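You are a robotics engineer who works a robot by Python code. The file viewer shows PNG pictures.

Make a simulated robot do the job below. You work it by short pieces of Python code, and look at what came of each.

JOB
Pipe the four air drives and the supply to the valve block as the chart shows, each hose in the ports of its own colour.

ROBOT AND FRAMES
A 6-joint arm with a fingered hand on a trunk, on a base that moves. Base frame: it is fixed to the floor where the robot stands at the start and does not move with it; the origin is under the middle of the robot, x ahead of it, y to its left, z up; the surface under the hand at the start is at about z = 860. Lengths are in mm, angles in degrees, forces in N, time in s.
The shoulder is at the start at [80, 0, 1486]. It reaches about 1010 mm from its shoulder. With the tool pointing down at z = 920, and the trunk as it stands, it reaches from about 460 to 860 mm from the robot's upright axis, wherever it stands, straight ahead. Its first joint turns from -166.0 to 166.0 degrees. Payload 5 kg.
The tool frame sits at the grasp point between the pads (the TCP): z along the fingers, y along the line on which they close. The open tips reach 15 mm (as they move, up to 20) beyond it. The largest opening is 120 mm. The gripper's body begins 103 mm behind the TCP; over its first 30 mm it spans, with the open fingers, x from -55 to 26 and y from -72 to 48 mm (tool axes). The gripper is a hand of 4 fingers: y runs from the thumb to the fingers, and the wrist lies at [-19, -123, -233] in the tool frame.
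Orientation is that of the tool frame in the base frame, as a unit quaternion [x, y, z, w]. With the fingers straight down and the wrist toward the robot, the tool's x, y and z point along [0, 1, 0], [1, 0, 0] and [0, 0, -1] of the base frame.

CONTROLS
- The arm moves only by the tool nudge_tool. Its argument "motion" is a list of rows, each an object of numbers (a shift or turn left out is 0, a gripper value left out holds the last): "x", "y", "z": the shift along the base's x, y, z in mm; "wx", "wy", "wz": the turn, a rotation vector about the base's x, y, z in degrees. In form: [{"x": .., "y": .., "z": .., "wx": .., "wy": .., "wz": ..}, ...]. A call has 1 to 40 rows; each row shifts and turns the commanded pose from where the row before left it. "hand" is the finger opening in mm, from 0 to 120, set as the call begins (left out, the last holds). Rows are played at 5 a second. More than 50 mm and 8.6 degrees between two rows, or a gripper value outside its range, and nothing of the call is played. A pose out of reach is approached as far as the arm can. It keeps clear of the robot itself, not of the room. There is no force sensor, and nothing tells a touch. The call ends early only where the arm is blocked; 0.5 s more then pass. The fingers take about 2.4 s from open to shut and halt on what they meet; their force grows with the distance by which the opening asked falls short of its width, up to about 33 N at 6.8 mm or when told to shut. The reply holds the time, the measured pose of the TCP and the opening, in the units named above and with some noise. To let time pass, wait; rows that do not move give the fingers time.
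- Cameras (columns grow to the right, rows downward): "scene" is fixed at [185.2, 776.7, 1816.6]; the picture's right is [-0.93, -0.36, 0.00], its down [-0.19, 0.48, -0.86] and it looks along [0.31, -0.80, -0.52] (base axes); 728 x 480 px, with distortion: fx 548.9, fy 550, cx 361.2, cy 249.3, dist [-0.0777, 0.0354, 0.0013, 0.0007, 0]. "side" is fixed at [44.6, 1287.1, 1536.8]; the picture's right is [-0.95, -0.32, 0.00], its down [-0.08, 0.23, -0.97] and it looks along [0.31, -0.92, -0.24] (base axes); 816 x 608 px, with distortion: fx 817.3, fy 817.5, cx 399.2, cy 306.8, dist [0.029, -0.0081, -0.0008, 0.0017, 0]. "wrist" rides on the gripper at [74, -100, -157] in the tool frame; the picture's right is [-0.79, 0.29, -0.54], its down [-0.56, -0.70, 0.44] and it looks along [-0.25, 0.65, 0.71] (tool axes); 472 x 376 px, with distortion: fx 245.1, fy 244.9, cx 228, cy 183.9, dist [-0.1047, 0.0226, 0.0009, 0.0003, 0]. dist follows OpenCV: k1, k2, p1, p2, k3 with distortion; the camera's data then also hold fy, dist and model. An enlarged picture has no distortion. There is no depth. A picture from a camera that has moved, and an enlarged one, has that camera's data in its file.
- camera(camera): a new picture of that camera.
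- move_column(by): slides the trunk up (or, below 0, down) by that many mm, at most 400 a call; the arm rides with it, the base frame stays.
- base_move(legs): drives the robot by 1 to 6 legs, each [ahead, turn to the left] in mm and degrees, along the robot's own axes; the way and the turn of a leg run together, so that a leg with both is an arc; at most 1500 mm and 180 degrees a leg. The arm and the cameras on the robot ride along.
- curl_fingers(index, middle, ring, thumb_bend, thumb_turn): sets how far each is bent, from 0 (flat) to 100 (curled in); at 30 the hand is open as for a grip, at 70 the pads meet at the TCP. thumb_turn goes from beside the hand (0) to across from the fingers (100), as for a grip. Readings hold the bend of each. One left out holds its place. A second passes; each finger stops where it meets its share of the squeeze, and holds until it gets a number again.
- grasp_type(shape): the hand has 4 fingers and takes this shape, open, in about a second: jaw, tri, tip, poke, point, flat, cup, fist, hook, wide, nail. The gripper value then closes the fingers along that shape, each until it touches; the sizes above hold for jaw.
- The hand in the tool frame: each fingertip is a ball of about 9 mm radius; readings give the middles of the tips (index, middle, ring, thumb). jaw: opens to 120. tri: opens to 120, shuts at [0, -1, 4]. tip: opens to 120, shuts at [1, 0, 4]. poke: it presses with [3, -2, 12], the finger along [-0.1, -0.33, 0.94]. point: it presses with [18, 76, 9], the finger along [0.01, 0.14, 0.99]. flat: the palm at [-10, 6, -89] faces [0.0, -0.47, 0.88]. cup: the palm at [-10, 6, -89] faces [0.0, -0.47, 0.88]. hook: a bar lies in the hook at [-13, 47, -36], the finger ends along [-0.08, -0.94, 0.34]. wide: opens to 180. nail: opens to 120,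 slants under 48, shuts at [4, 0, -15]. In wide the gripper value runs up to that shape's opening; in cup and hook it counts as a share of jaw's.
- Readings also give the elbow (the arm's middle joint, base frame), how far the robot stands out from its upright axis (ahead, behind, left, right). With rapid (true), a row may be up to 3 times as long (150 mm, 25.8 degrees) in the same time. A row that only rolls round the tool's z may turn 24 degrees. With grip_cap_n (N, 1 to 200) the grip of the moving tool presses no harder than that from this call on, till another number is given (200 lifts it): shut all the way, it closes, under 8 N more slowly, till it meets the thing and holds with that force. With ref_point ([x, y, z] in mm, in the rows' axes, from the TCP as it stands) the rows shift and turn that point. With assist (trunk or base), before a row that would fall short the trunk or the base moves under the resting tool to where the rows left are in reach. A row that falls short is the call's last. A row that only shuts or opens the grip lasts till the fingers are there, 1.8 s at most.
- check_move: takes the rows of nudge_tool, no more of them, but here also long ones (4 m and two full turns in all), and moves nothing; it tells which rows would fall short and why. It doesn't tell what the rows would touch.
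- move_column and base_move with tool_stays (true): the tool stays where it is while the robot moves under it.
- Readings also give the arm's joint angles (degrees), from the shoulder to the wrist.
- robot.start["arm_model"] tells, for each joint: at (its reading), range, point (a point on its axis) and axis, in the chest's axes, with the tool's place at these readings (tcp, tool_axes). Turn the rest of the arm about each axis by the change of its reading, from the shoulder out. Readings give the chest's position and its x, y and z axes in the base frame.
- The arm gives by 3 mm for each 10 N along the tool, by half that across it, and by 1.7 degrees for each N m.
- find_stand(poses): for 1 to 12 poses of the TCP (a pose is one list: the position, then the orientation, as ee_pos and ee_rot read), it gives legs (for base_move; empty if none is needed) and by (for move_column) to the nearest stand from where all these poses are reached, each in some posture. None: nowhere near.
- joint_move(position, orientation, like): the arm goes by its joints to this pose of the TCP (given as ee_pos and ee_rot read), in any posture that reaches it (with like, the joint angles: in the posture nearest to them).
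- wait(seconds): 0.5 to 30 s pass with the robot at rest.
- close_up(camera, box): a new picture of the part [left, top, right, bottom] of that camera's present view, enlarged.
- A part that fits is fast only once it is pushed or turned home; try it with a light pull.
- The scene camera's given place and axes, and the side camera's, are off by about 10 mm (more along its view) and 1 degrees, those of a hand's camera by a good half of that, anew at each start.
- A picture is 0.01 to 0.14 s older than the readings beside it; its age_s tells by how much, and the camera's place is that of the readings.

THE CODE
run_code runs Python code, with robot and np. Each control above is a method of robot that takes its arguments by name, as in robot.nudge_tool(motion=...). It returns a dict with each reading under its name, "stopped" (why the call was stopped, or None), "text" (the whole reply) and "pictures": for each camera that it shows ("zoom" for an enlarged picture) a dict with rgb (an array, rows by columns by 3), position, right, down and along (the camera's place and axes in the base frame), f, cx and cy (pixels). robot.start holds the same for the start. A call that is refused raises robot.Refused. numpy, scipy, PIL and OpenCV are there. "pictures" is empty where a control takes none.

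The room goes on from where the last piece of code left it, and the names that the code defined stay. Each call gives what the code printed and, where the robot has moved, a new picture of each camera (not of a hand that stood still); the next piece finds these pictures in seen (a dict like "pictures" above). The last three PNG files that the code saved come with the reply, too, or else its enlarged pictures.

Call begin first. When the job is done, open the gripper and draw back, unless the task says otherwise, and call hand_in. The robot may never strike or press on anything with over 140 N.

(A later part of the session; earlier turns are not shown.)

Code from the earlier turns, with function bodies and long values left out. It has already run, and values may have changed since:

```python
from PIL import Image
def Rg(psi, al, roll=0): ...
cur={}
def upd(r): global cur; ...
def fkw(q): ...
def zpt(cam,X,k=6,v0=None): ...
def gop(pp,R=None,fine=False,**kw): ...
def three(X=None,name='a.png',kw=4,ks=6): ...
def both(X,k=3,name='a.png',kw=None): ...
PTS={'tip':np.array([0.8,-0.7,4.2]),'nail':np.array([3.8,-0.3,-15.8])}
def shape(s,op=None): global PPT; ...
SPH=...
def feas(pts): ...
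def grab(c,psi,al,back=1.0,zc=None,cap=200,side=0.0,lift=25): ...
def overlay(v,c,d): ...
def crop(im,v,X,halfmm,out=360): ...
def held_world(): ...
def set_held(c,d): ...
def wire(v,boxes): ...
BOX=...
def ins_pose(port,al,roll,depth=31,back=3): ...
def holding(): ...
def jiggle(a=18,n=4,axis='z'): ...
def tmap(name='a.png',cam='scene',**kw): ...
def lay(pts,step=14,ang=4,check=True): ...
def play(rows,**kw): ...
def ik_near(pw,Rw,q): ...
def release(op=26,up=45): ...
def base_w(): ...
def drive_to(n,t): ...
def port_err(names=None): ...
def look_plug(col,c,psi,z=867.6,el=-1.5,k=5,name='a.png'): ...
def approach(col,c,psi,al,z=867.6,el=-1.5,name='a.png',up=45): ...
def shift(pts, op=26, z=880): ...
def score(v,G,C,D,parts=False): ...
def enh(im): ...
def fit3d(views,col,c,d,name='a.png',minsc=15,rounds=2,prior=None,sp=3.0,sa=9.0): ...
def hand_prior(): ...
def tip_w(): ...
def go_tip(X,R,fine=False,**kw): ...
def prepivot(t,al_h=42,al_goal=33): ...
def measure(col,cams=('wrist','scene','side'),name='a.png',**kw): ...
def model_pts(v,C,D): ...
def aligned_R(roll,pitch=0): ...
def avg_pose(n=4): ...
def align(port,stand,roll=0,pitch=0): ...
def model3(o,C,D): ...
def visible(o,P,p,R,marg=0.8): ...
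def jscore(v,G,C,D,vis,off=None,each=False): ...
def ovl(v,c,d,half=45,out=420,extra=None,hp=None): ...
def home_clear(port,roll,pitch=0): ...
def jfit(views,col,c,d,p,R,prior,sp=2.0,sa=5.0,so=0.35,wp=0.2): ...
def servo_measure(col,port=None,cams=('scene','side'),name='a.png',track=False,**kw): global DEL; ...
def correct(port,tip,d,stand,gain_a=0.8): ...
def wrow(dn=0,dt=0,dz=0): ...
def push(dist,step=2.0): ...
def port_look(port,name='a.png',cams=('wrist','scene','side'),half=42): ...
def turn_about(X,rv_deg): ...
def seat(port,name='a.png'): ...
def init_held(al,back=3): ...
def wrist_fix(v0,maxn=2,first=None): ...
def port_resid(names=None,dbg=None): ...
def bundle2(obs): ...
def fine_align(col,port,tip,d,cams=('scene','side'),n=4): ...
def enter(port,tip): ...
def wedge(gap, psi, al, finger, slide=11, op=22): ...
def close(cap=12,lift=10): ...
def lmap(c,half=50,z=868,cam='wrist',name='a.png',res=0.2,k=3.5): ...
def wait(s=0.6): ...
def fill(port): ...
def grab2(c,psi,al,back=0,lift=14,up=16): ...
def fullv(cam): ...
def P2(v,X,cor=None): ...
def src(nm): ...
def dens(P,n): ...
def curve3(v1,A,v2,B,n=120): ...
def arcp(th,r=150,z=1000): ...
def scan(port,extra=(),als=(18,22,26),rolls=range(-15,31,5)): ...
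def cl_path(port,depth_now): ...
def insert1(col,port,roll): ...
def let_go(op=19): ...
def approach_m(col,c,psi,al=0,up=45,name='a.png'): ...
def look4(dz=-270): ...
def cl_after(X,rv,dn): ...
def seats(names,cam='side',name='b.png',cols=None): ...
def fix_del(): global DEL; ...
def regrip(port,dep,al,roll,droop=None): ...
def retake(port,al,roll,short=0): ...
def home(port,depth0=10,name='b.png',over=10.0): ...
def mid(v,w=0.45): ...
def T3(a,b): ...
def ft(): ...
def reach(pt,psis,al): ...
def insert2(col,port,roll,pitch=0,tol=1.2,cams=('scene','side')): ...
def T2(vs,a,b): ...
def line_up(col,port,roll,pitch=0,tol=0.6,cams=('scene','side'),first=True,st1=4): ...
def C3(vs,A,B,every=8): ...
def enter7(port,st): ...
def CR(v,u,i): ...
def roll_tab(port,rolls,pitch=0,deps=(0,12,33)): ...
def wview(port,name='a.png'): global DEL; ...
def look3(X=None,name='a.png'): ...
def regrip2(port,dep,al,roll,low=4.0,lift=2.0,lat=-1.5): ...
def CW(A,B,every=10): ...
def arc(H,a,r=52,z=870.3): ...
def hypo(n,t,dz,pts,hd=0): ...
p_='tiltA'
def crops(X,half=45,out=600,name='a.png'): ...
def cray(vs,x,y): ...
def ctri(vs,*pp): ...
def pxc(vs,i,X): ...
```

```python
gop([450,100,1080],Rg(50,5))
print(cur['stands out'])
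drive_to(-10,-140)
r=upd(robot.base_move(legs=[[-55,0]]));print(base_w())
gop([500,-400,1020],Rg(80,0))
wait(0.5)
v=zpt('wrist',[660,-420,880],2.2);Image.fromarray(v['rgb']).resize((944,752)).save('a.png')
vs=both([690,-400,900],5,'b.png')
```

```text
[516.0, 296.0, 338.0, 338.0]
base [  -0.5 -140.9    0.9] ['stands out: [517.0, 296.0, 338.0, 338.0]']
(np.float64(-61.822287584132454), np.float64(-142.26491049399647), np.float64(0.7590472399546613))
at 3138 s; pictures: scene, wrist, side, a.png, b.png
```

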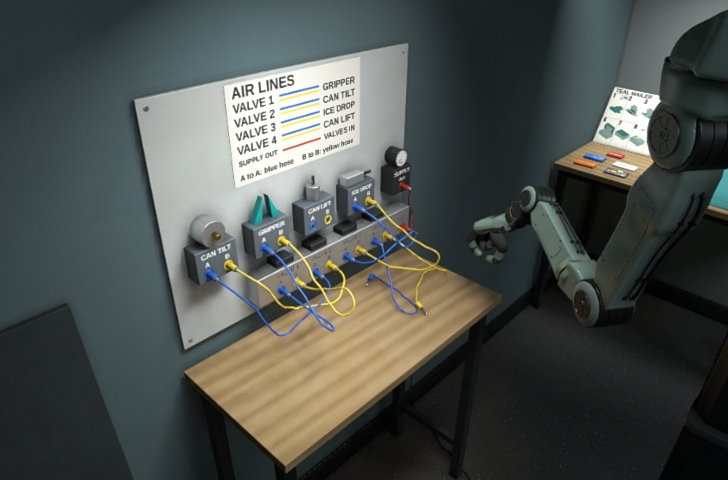

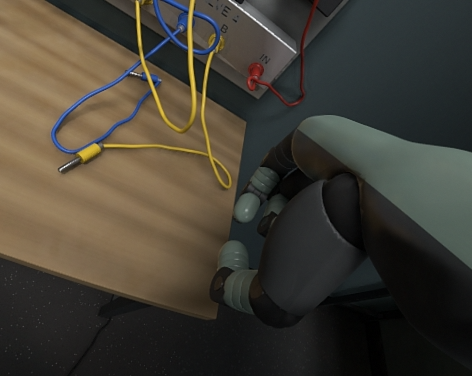

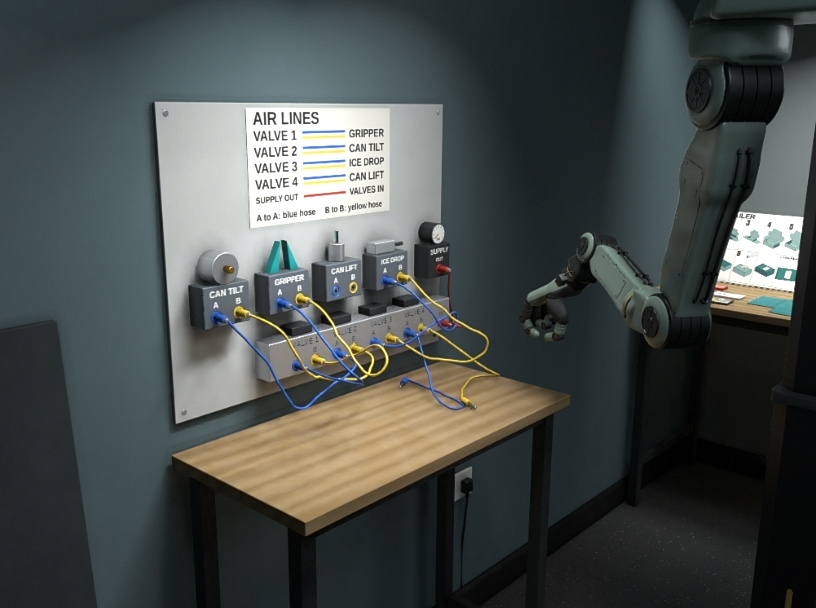

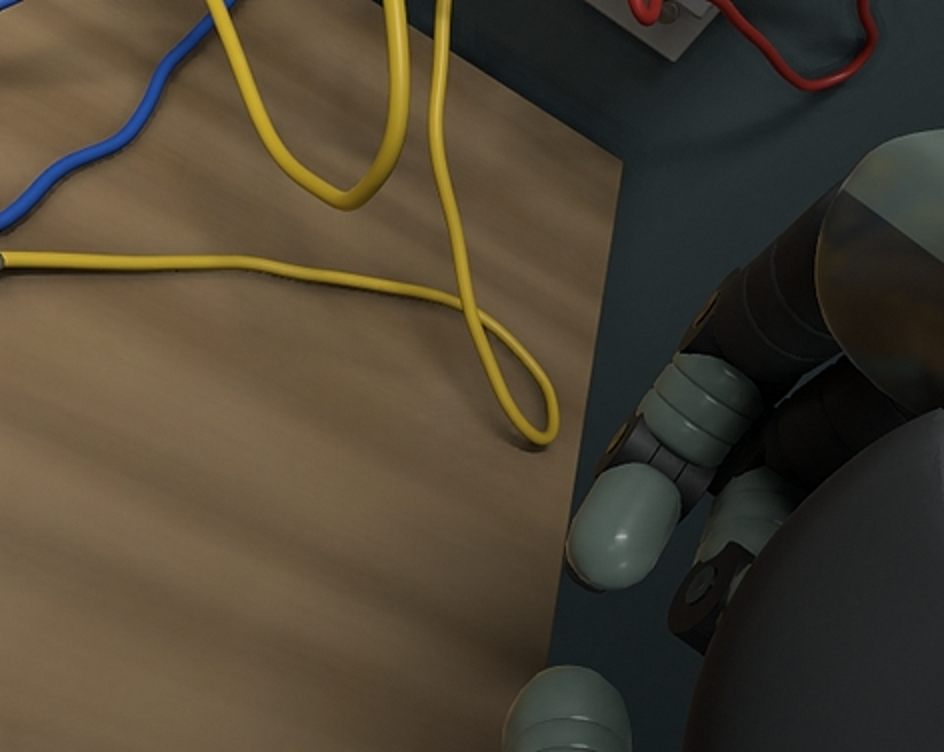

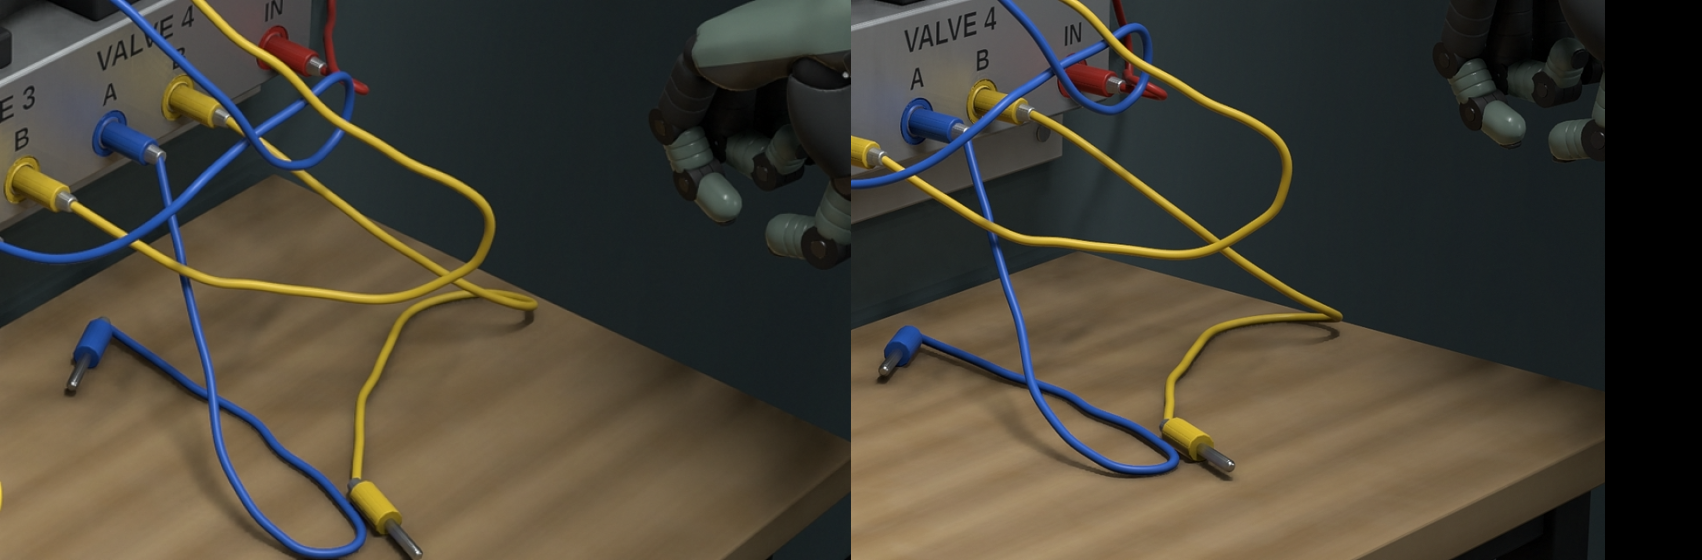

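```python
gop([500,-290,1000],Rg(45,0,-3))
shape('point');PTS['point']=np.array(cur['fingertips'][0],float);PPT=PTS['point'];print(PPT)
R=Rg(45,0,-3)
gop([580,-275,920],R)
gop([656,-281,895],R,step=12,fine=True)
wait(0.3)
lmap([630,-270],half=70,name='b.png',res=0.25,k=2.5)
vs=both([650,-290,920],5,'a.png')
```

```text
[18.  76.7 -1.7]
at 3146 s; pictures: scene, wrist, side, b.png, a.png
```

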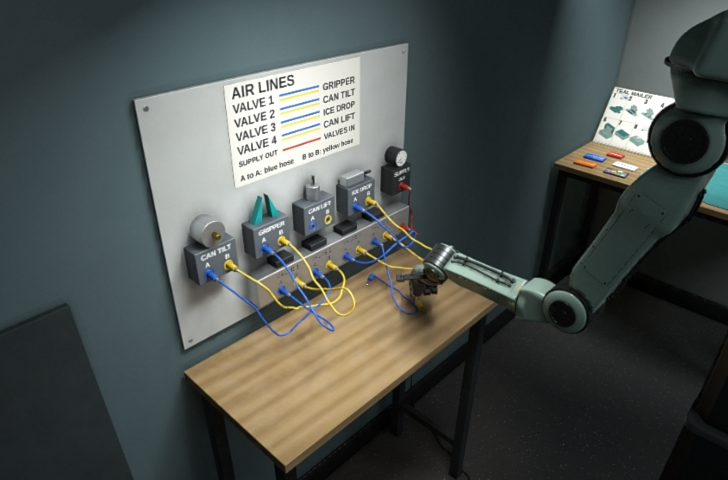

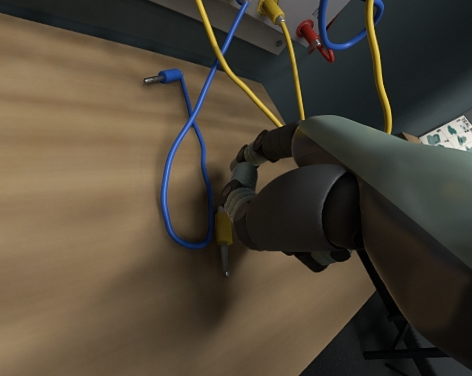

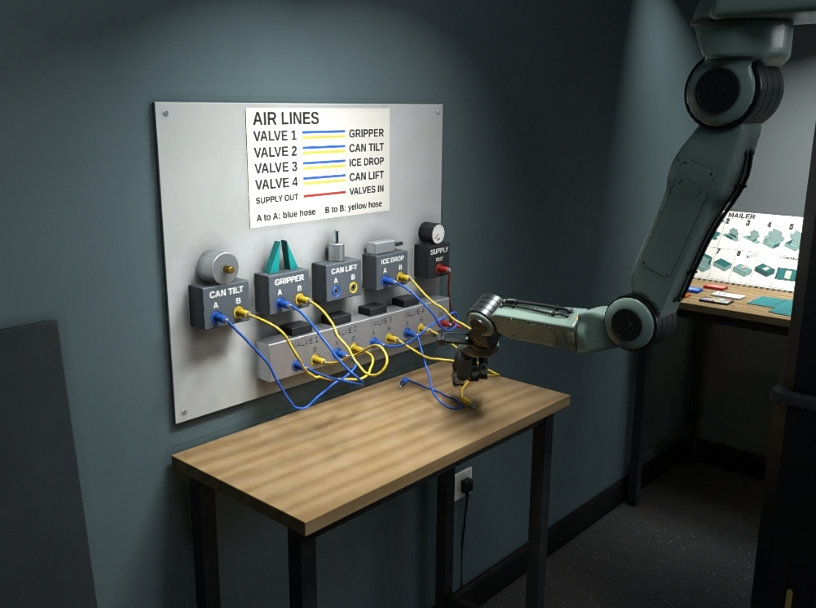

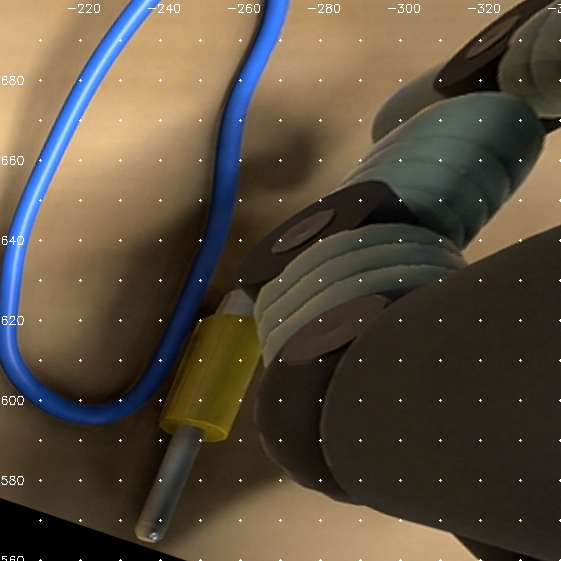

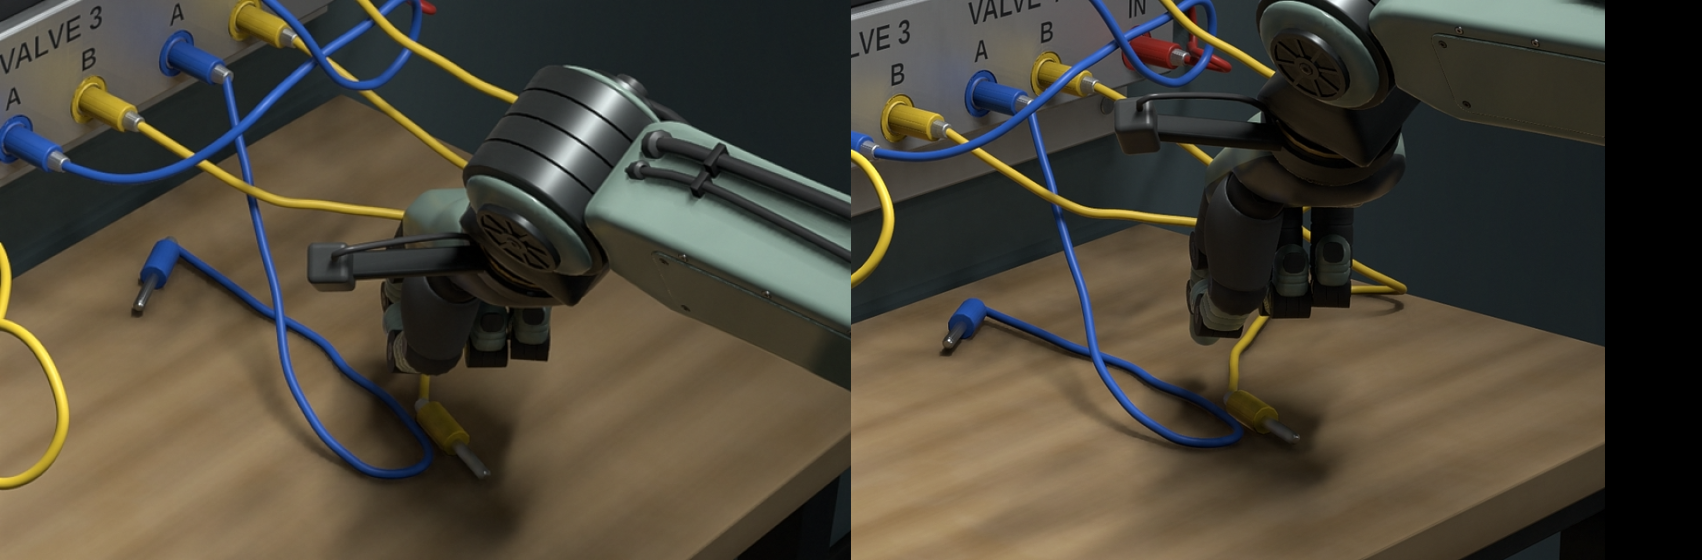

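```python
gop([656,-279,870.3],R,step=6,fine=True)
lay([([620,-286,870.3],R),([575,-300,870.3],R)],step=5)
wait(0.3)
lmap([580,-280],half=80,name='b.png',res=0.28,k=2.2)
vs=both([600,-300,880],5,'a.png')
```

```text
at 3154 s; pictures: scene, wrist, side, b.png, a.png
```

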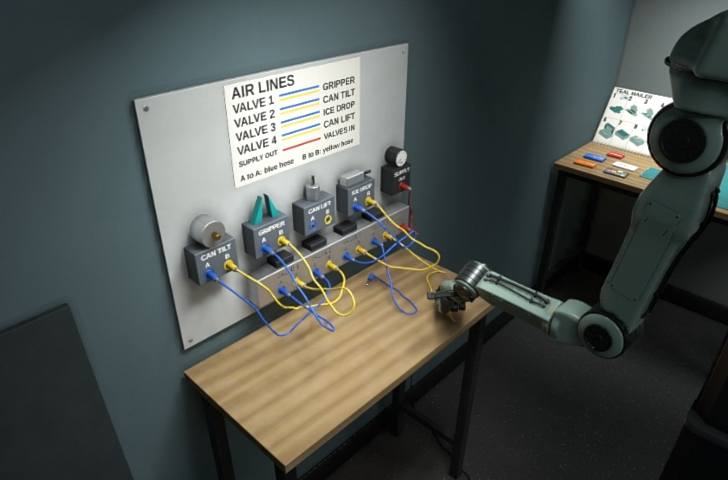

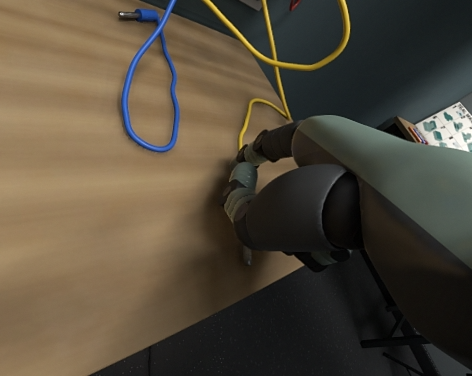

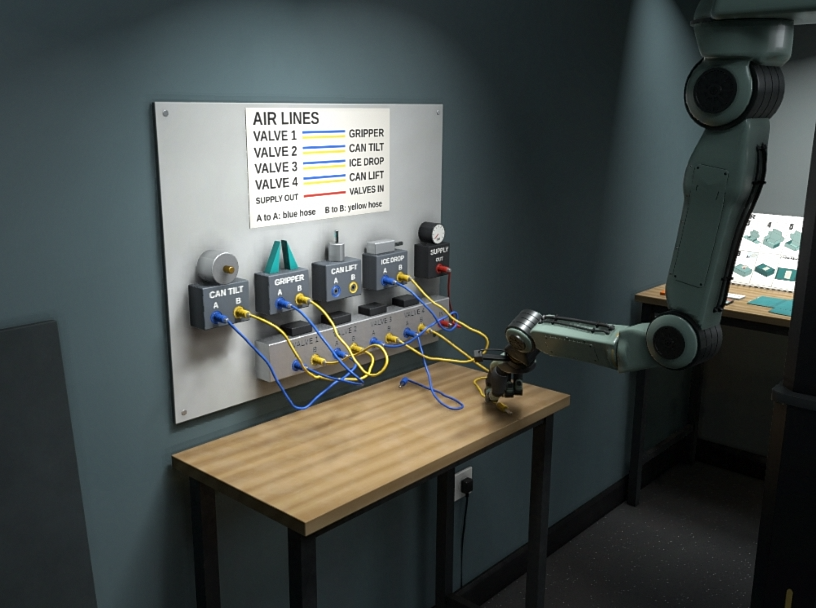

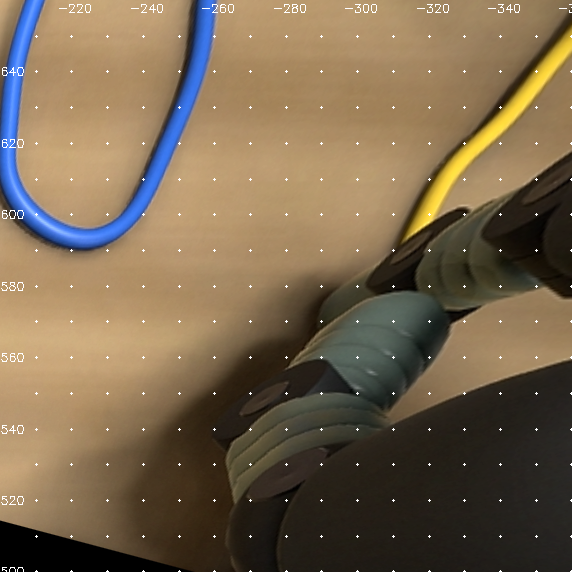

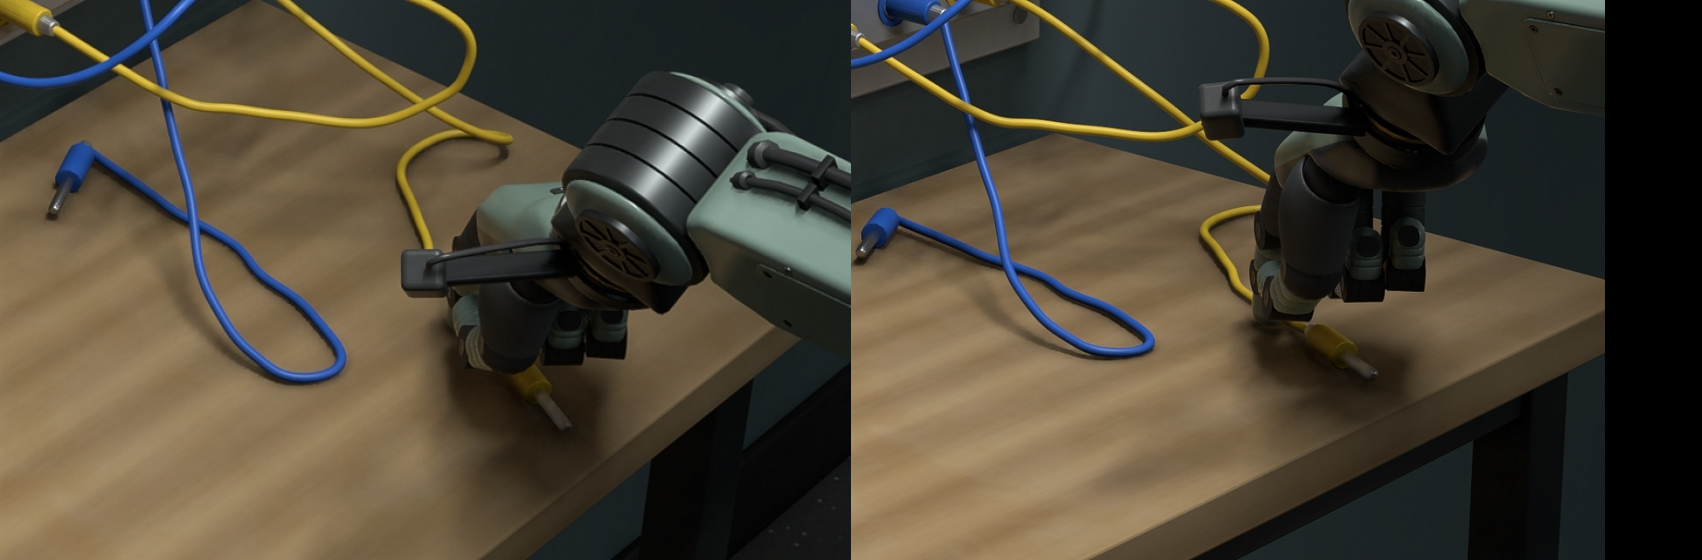

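```python
lay([([581,-291,873],R),([583,-289,930],R)],step=6)
gop([580,-370,990],Rg(60,0,-3));wait(0.5)
lmap([545,-300],half=80,name='b.png',res=0.28,k=2.2)
tmap('a.png',c=(620,-290),half=(210,170),res=0.45)
```

```text
at 3159 s; pictures: scene, wrist, side, b.png, a.png
```

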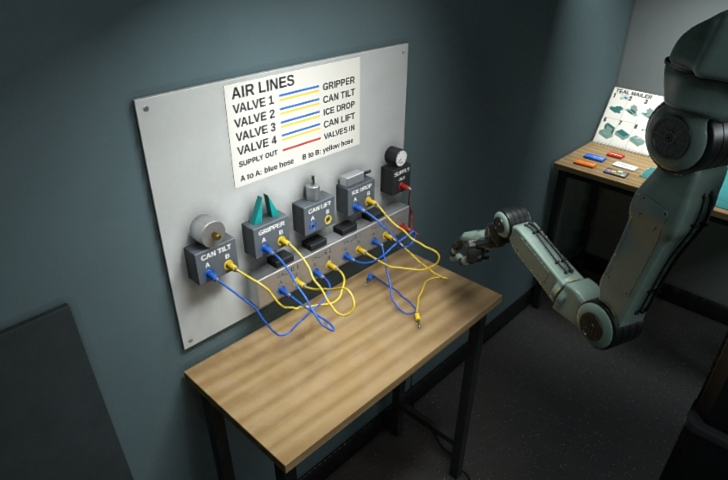

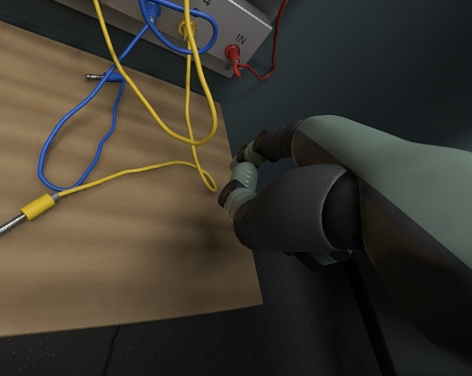

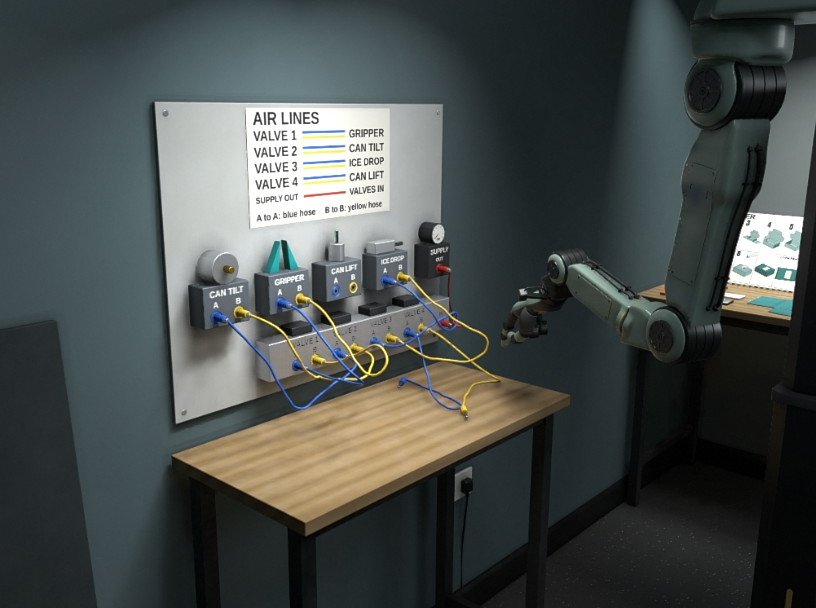

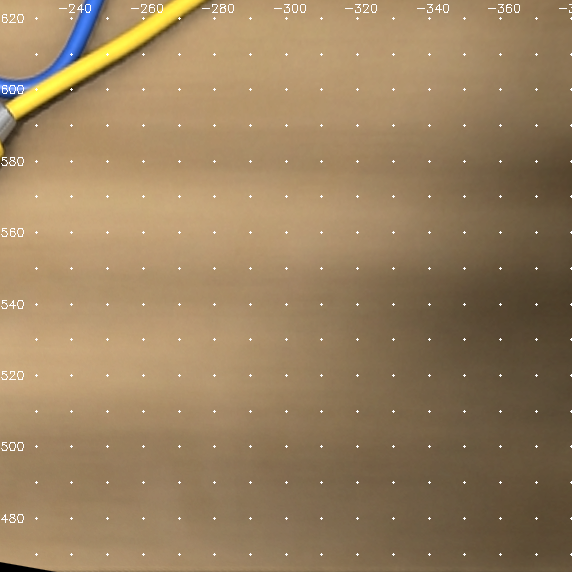

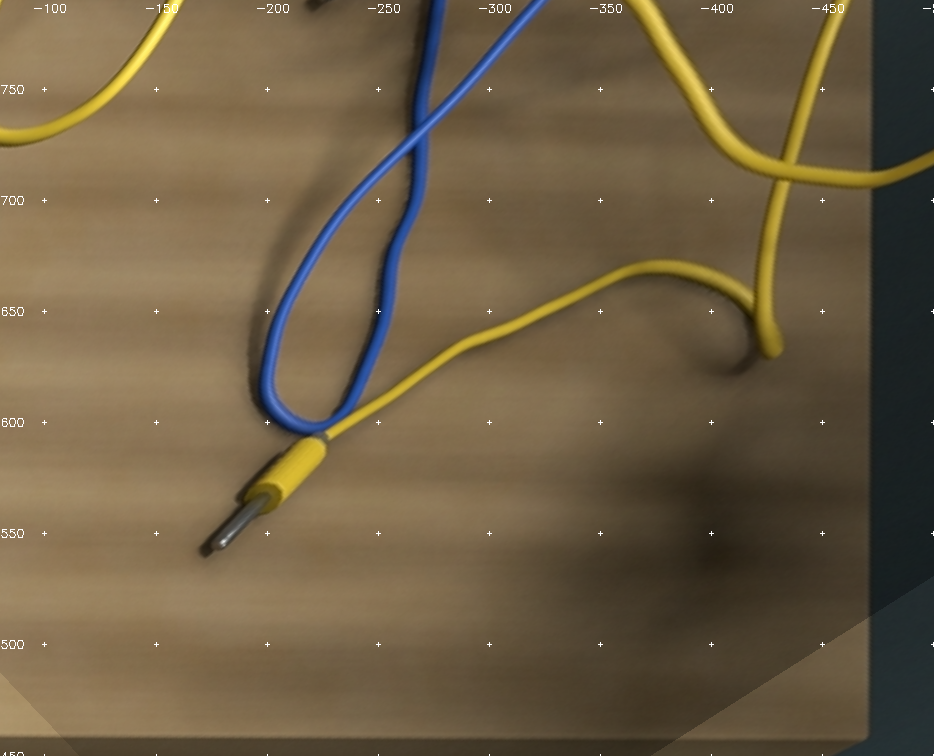

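```python
gop([520,-260,1000],Rg(80,0,0))
shape('nail',26)
col='y';p_='liftB'
R=Rg(137,20);g=np.array([578,-210,869.6])
for k,(s,r_) in SPH.items():
    X=g+R@(np.array(s)-PPT)
    if X[2]<1000: print(k,X.round(),r_)
feas([([560,-210,960],Rg(120,10)),([600,-230,913],R),(g,R)])
```

```text
opening 25.5 [3.8, 22.4, -14.9] [3.2, -22.5, -16.2]
iPIP [ 623. -175.  902.] 10
iMCP [ 623. -194.  948.] 15
tMCP [ 551. -264.  911.] 13
tbase [ 572. -266.  952.] 20
rMCP [ 658. -229.  931.] 16
rPIP [ 639. -214.  883.] 11
rDIP [ 615. -237.  884.] 10
palm1 [ 603. -233.  968.] 22
palm2 [ 634. -262.  953.] 22
heel [ 587. -300.  988.] 40
mMCP [ 641. -211.  940.] 15
back1 [ 634. -234.  957.] 22
back2 [ 611. -267.  973.] 25
[ 560 -210  960] margin 14 jump 8 [ 23.  17.   0.  77.  35. -78. -51.] (110.8, 'rPIP', 'table')
[ 600 -230  913] margin -99 jump 999 [ 24.  36.   0.  39.  41. -77. -71.] (55.8, 'rPIP', 'table')
[ 578. -210.  870.] margin -99 jump 999 [ 24.  36.   0.  39.  41. -77. -71.] (12.4, 'rPIP', 'table')
at 3165 s; pictures: scene, wrist, side
```

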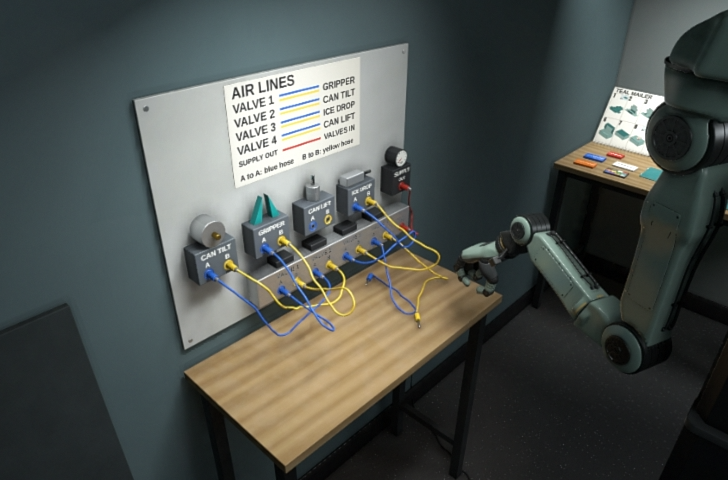

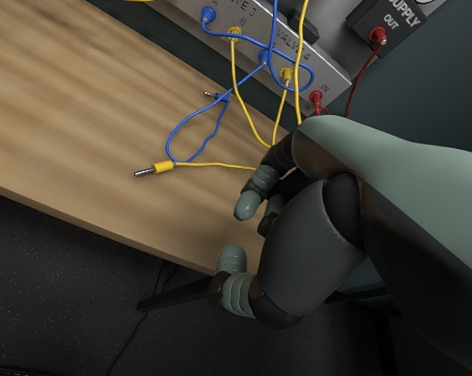

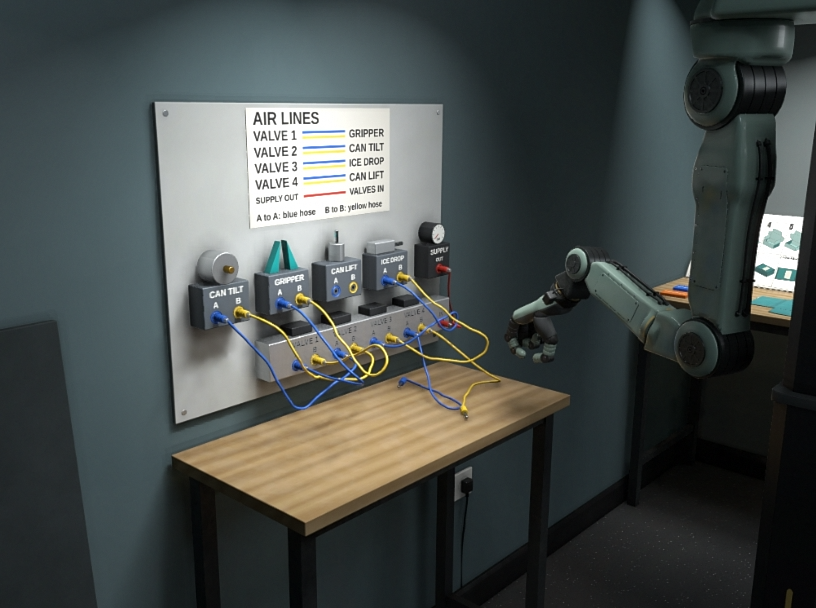

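```python
pts=[([560,-210,960],Rg(120,10)),([600,-230,913],R),(g,R),([520,-120,930],Rg(60,15)),([720,-75,1136],Rg(15,26)),([800,-94,1138],Rg(0,30))]
for n,dz in [(-62,-60),(-10,0),(-10,-50),(20,0),(20,-50)]:
    hypo(n,-142,dz,pts)
```

```text
(-62, -142, -60) [(29, [21, 18, 0, 86, 34, -86, -45]), (31, [23, 40, 0, 38, 41, -84, -70]), (35, [22, 37, 0, 37, 42, -80, -72]), (15, [-2, -3, 0, 107, -9, -65, 38]), (22, [-16, 35, 0, 85, -37, -93, 88]), (28, [-15, 50, 0, 54, -43, -87, 110])]
(-10, -142, 0) [(28, [24, 10, 0, 87, 35, -82, -51]), (33, [25, 33, 0, 41, 41, -82, -74]), (34, [24, 31, 0, 36, 42, -77, -78]), (7, [-3, -11, 0, 104, -11, -55, 41]), (24, [-17, 25, 0, 91, -38, -91, 91]), (27, [-16, 39, 0, 65, -44, -88, 111])]
(-10, -142, -50) [(27, [24, 11, 0, 95, 35, -88, -46]), (24, [25, 30, 0, 56, 41, -91, -67]), (29, [24, 26, 0, 54, 41, -86, -70]), (8, [-3, -10, 0, 112, -10, -63, 39]), (18, [-17, 28, 0, 95, -38, -97, 87]), (22, [-16, 41, 0, 71, -44, -93, 106])]
(20, -142, 0) [(24, [25, 6, 0, 92, 35, -84, -51]), (28, [27, 27, 0, 52, 41, -87, -72]), (33, [26, 24, 0, 48, 42, -82, -76]), (3, [-3, -15, 0, 108, -11, -55, 41]), (22, [-18, 21, 0, 97, -38, -93, 91]), (24, [-17, 34, 0, 74, -44, -91, 109])]
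(20, -142, -50) [(25, [25, 7, 0, 99, 35, -90, -47]), (21, [27, 25, 0, 64, 41, -94, -66]), (25, [26, 21, 0, 62, 41, -90, -69]), (3, [-3, -15, 0, 116, -10, -63, 40]), (16, [-18, 24, 0, 101, -39, -99, 86]), (19, [-17, 36, 0, 79, -44, -96, 104])]
at 3165 s; pictures: none, as the robot has not moved
```

```python
gop([480,-220,990],Rg(100,5))
upd(robot.base_move(legs=[[52,0]]));print(base_w())
upd(robot.move_column(by=-40,tool_stays=True))
gop([560,-210,950],Rg(125,14))
c,psi=approach(col,[576,-208],137,20,up=42)
lmap([585,-210],half=60,name='b.png',res=0.2,k=2.5)
```

```text
(np.float64(-8.752663972530925), np.float64(-140.20941791971023), np.float64(0.9590472399546606))
plug [ 575.5 -207.4  867.6  135.8   -1.5] err 0.18
at 3173 s; pictures: scene, wrist, side, a.png, b.png
```

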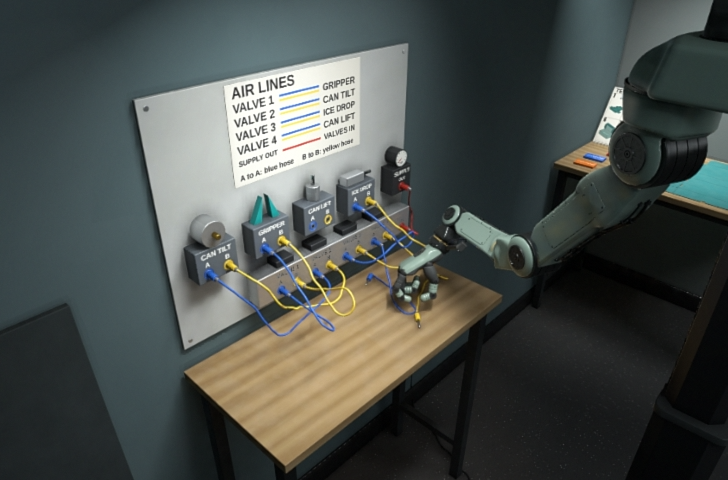

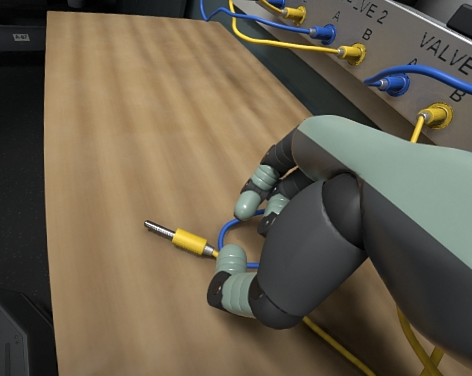

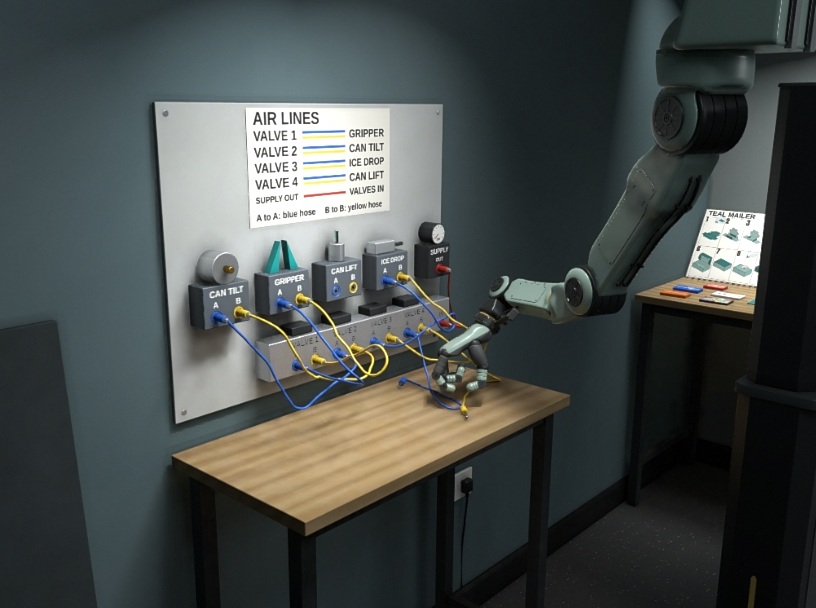

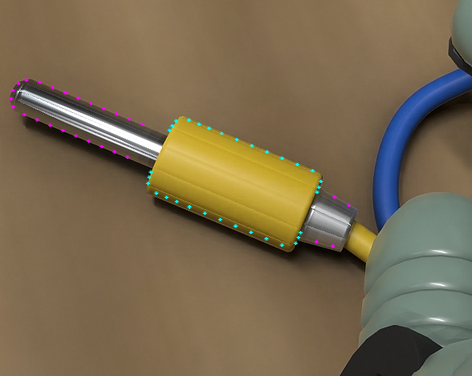

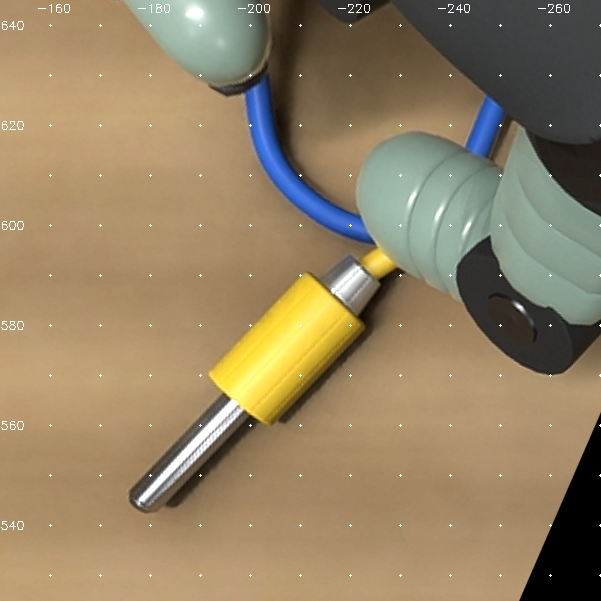

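```python
grab(c,psi,20,back=3,lift=22,zc=869.6);init_held(20)
three(name='a.png')
```

```text
down [-2.8 -0.7  1.1]
closed 8.3 [6.1, 10.6, -15.7] [3.1, -16.2, -18.1]
lifted 6.6 [6.3, 11.4, -15.1] [2.4, -15.9, -16.9]
at 3183 s; pictures: scene, wrist, side, a.png
```

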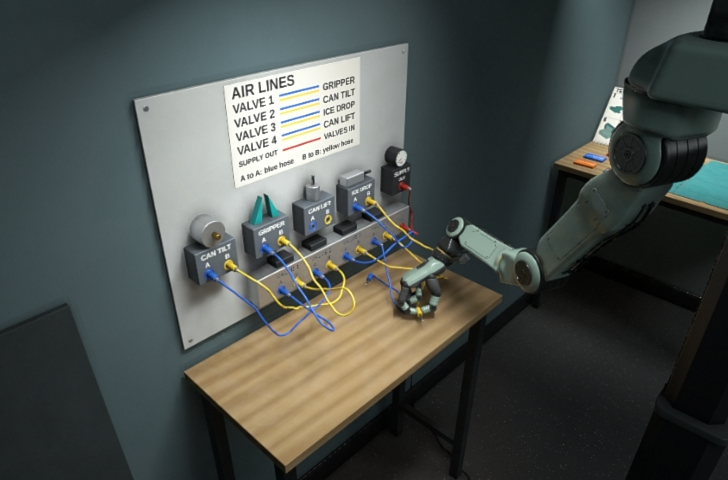

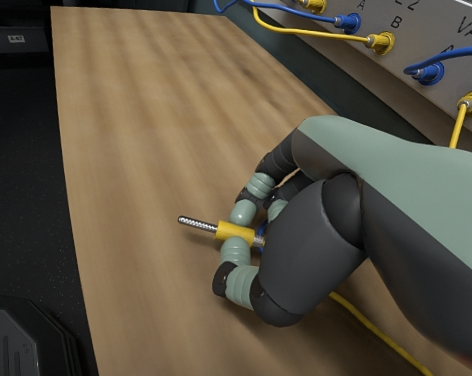

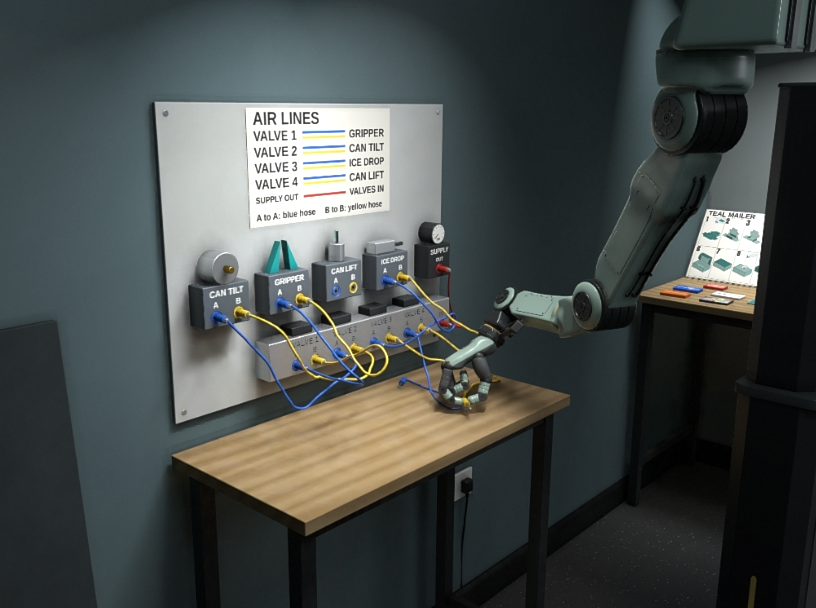

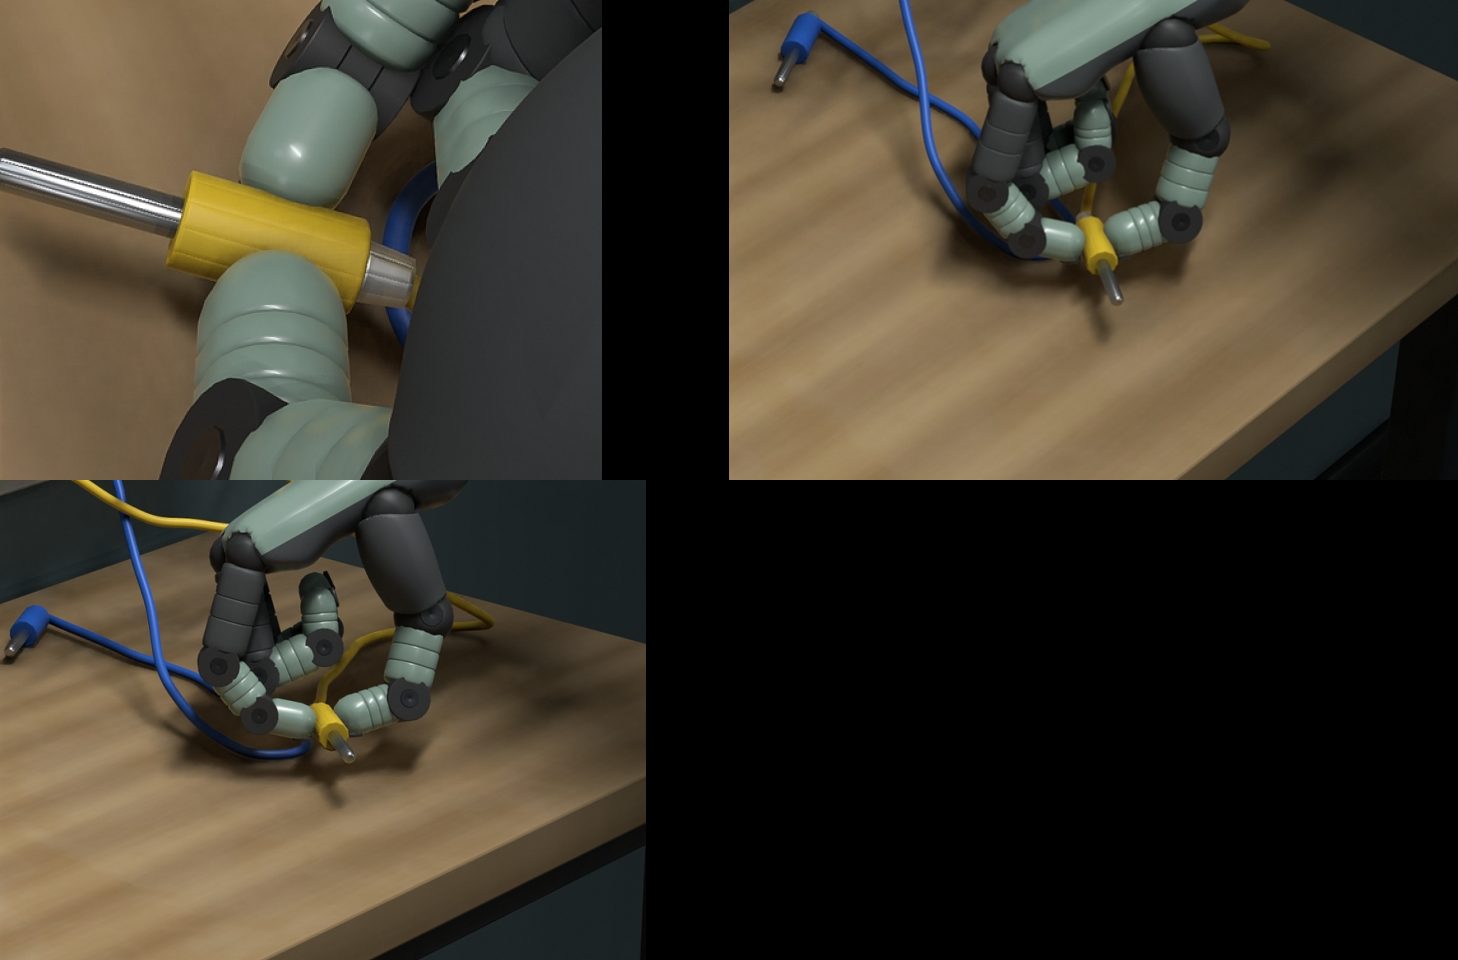

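```python
P1=[([535,-195,905],Rg(130,18)),([490,-170,935],Rg(115,14)),([470,-120,955],Rg(100,12))]
feas(P1)
lay(P1,step=7,ang=3);wait(0.4);print(cur['opening'])
vs=both([640,-280,930],3.2,'a.png')
```

```text
[ 535 -195  905] margin 25 jump 11 [ 26.  13.   0.  79.  41. -90. -59.] (40.6, 'rPIP', 'table')
[ 490 -170  935] margin 17 jump 9 [ 25.  -1.   0. 103.  36. -85. -42.] (60.5, 'rPIP', 'table')
[ 470 -120  955] margin 7 jump 8 [ 14. -11.   0. 116.  24. -75. -20.] (89.9, 'rPIP', 'table')
7.2
at 3188 s; pictures: scene, wrist, side, a.png
```

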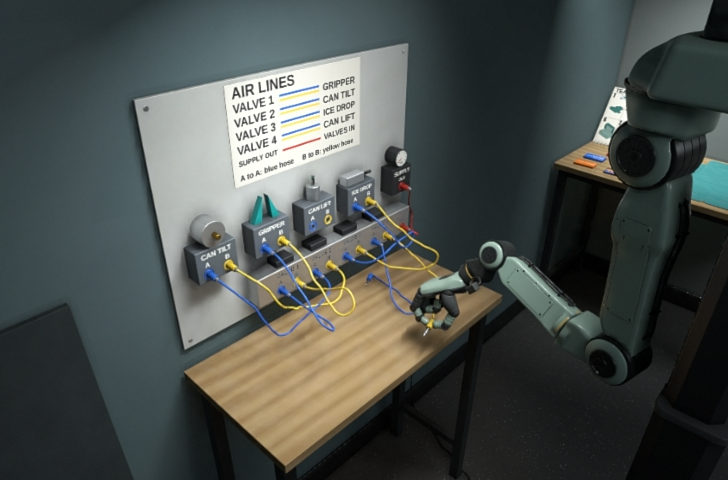

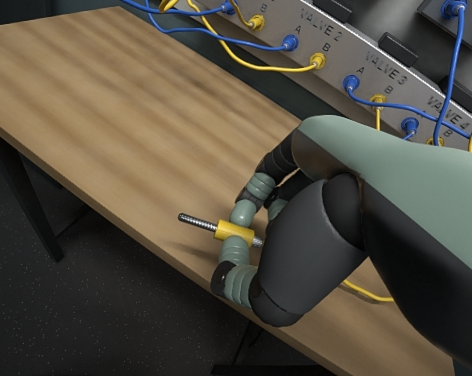

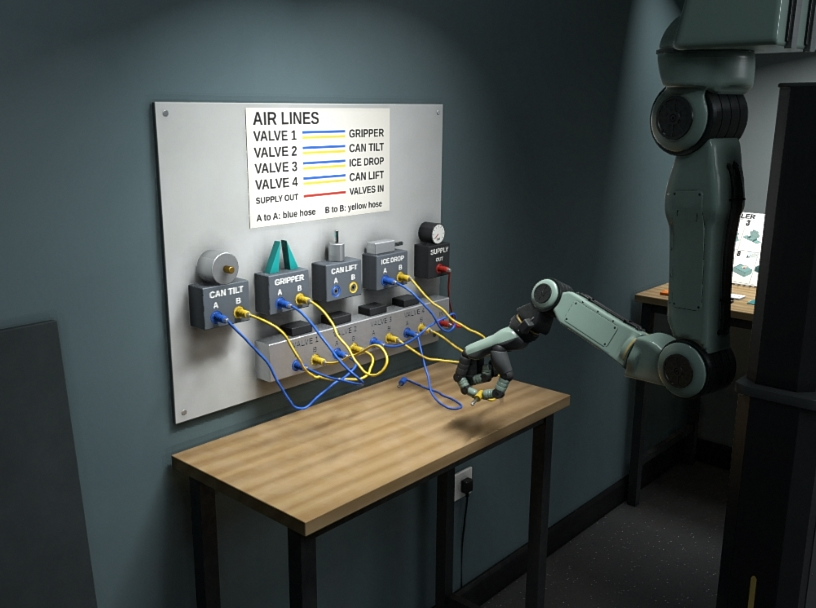

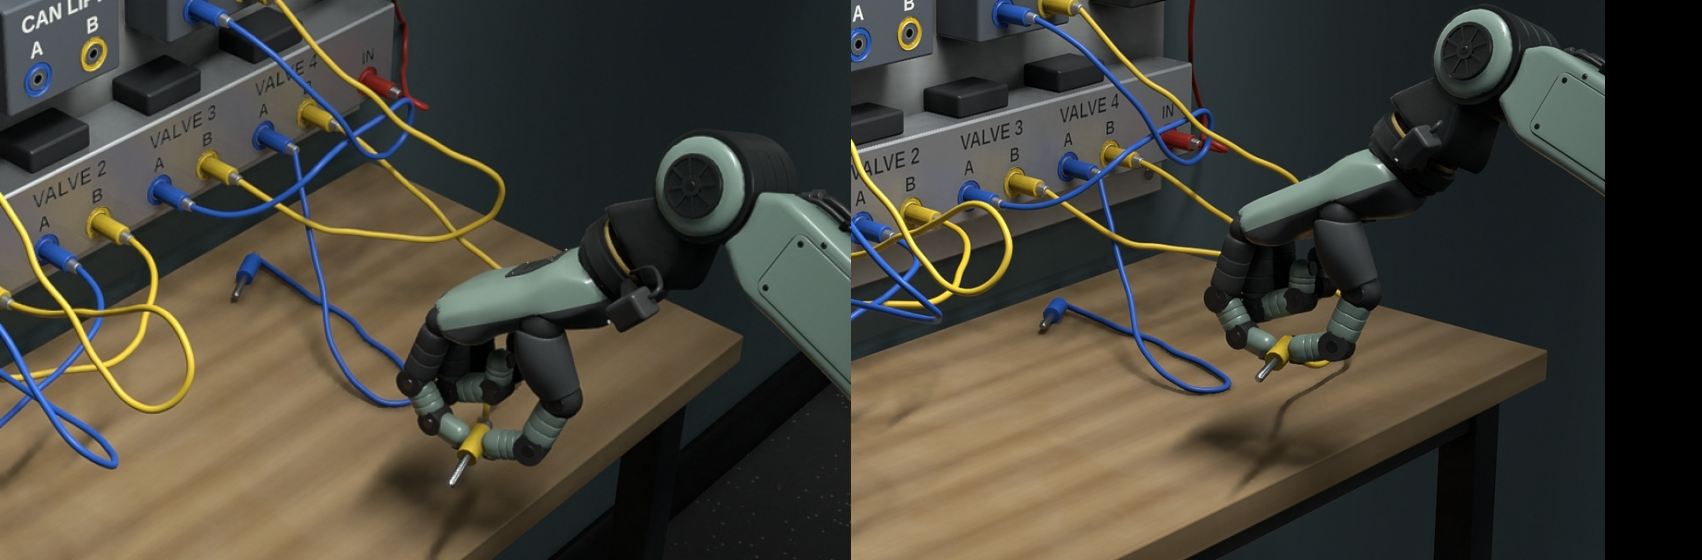

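```python
P1=[([470,-90,965],Rg(70,10)),([475,-70,975],Rg(35,12))]
feas(P1)
lay(P1,step=7,ang=3);wait(0.4);print(cur['opening'])
vs=both([600,-240,930],3.2,'a.png')
```

```text
[470 -90 965] margin 2 jump 9 [ -6. -16.   0. 122.  -9. -69.  31.] (107.5, 'rPIP', 'table')
[475 -70 975] margin 3 jump 9 [-24.  -9.   0. 118. -34. -90.  78.] (117.3, 'rPIP', 'table')
7.1
at 3194 s; pictures: scene, wrist, side, a.png
```

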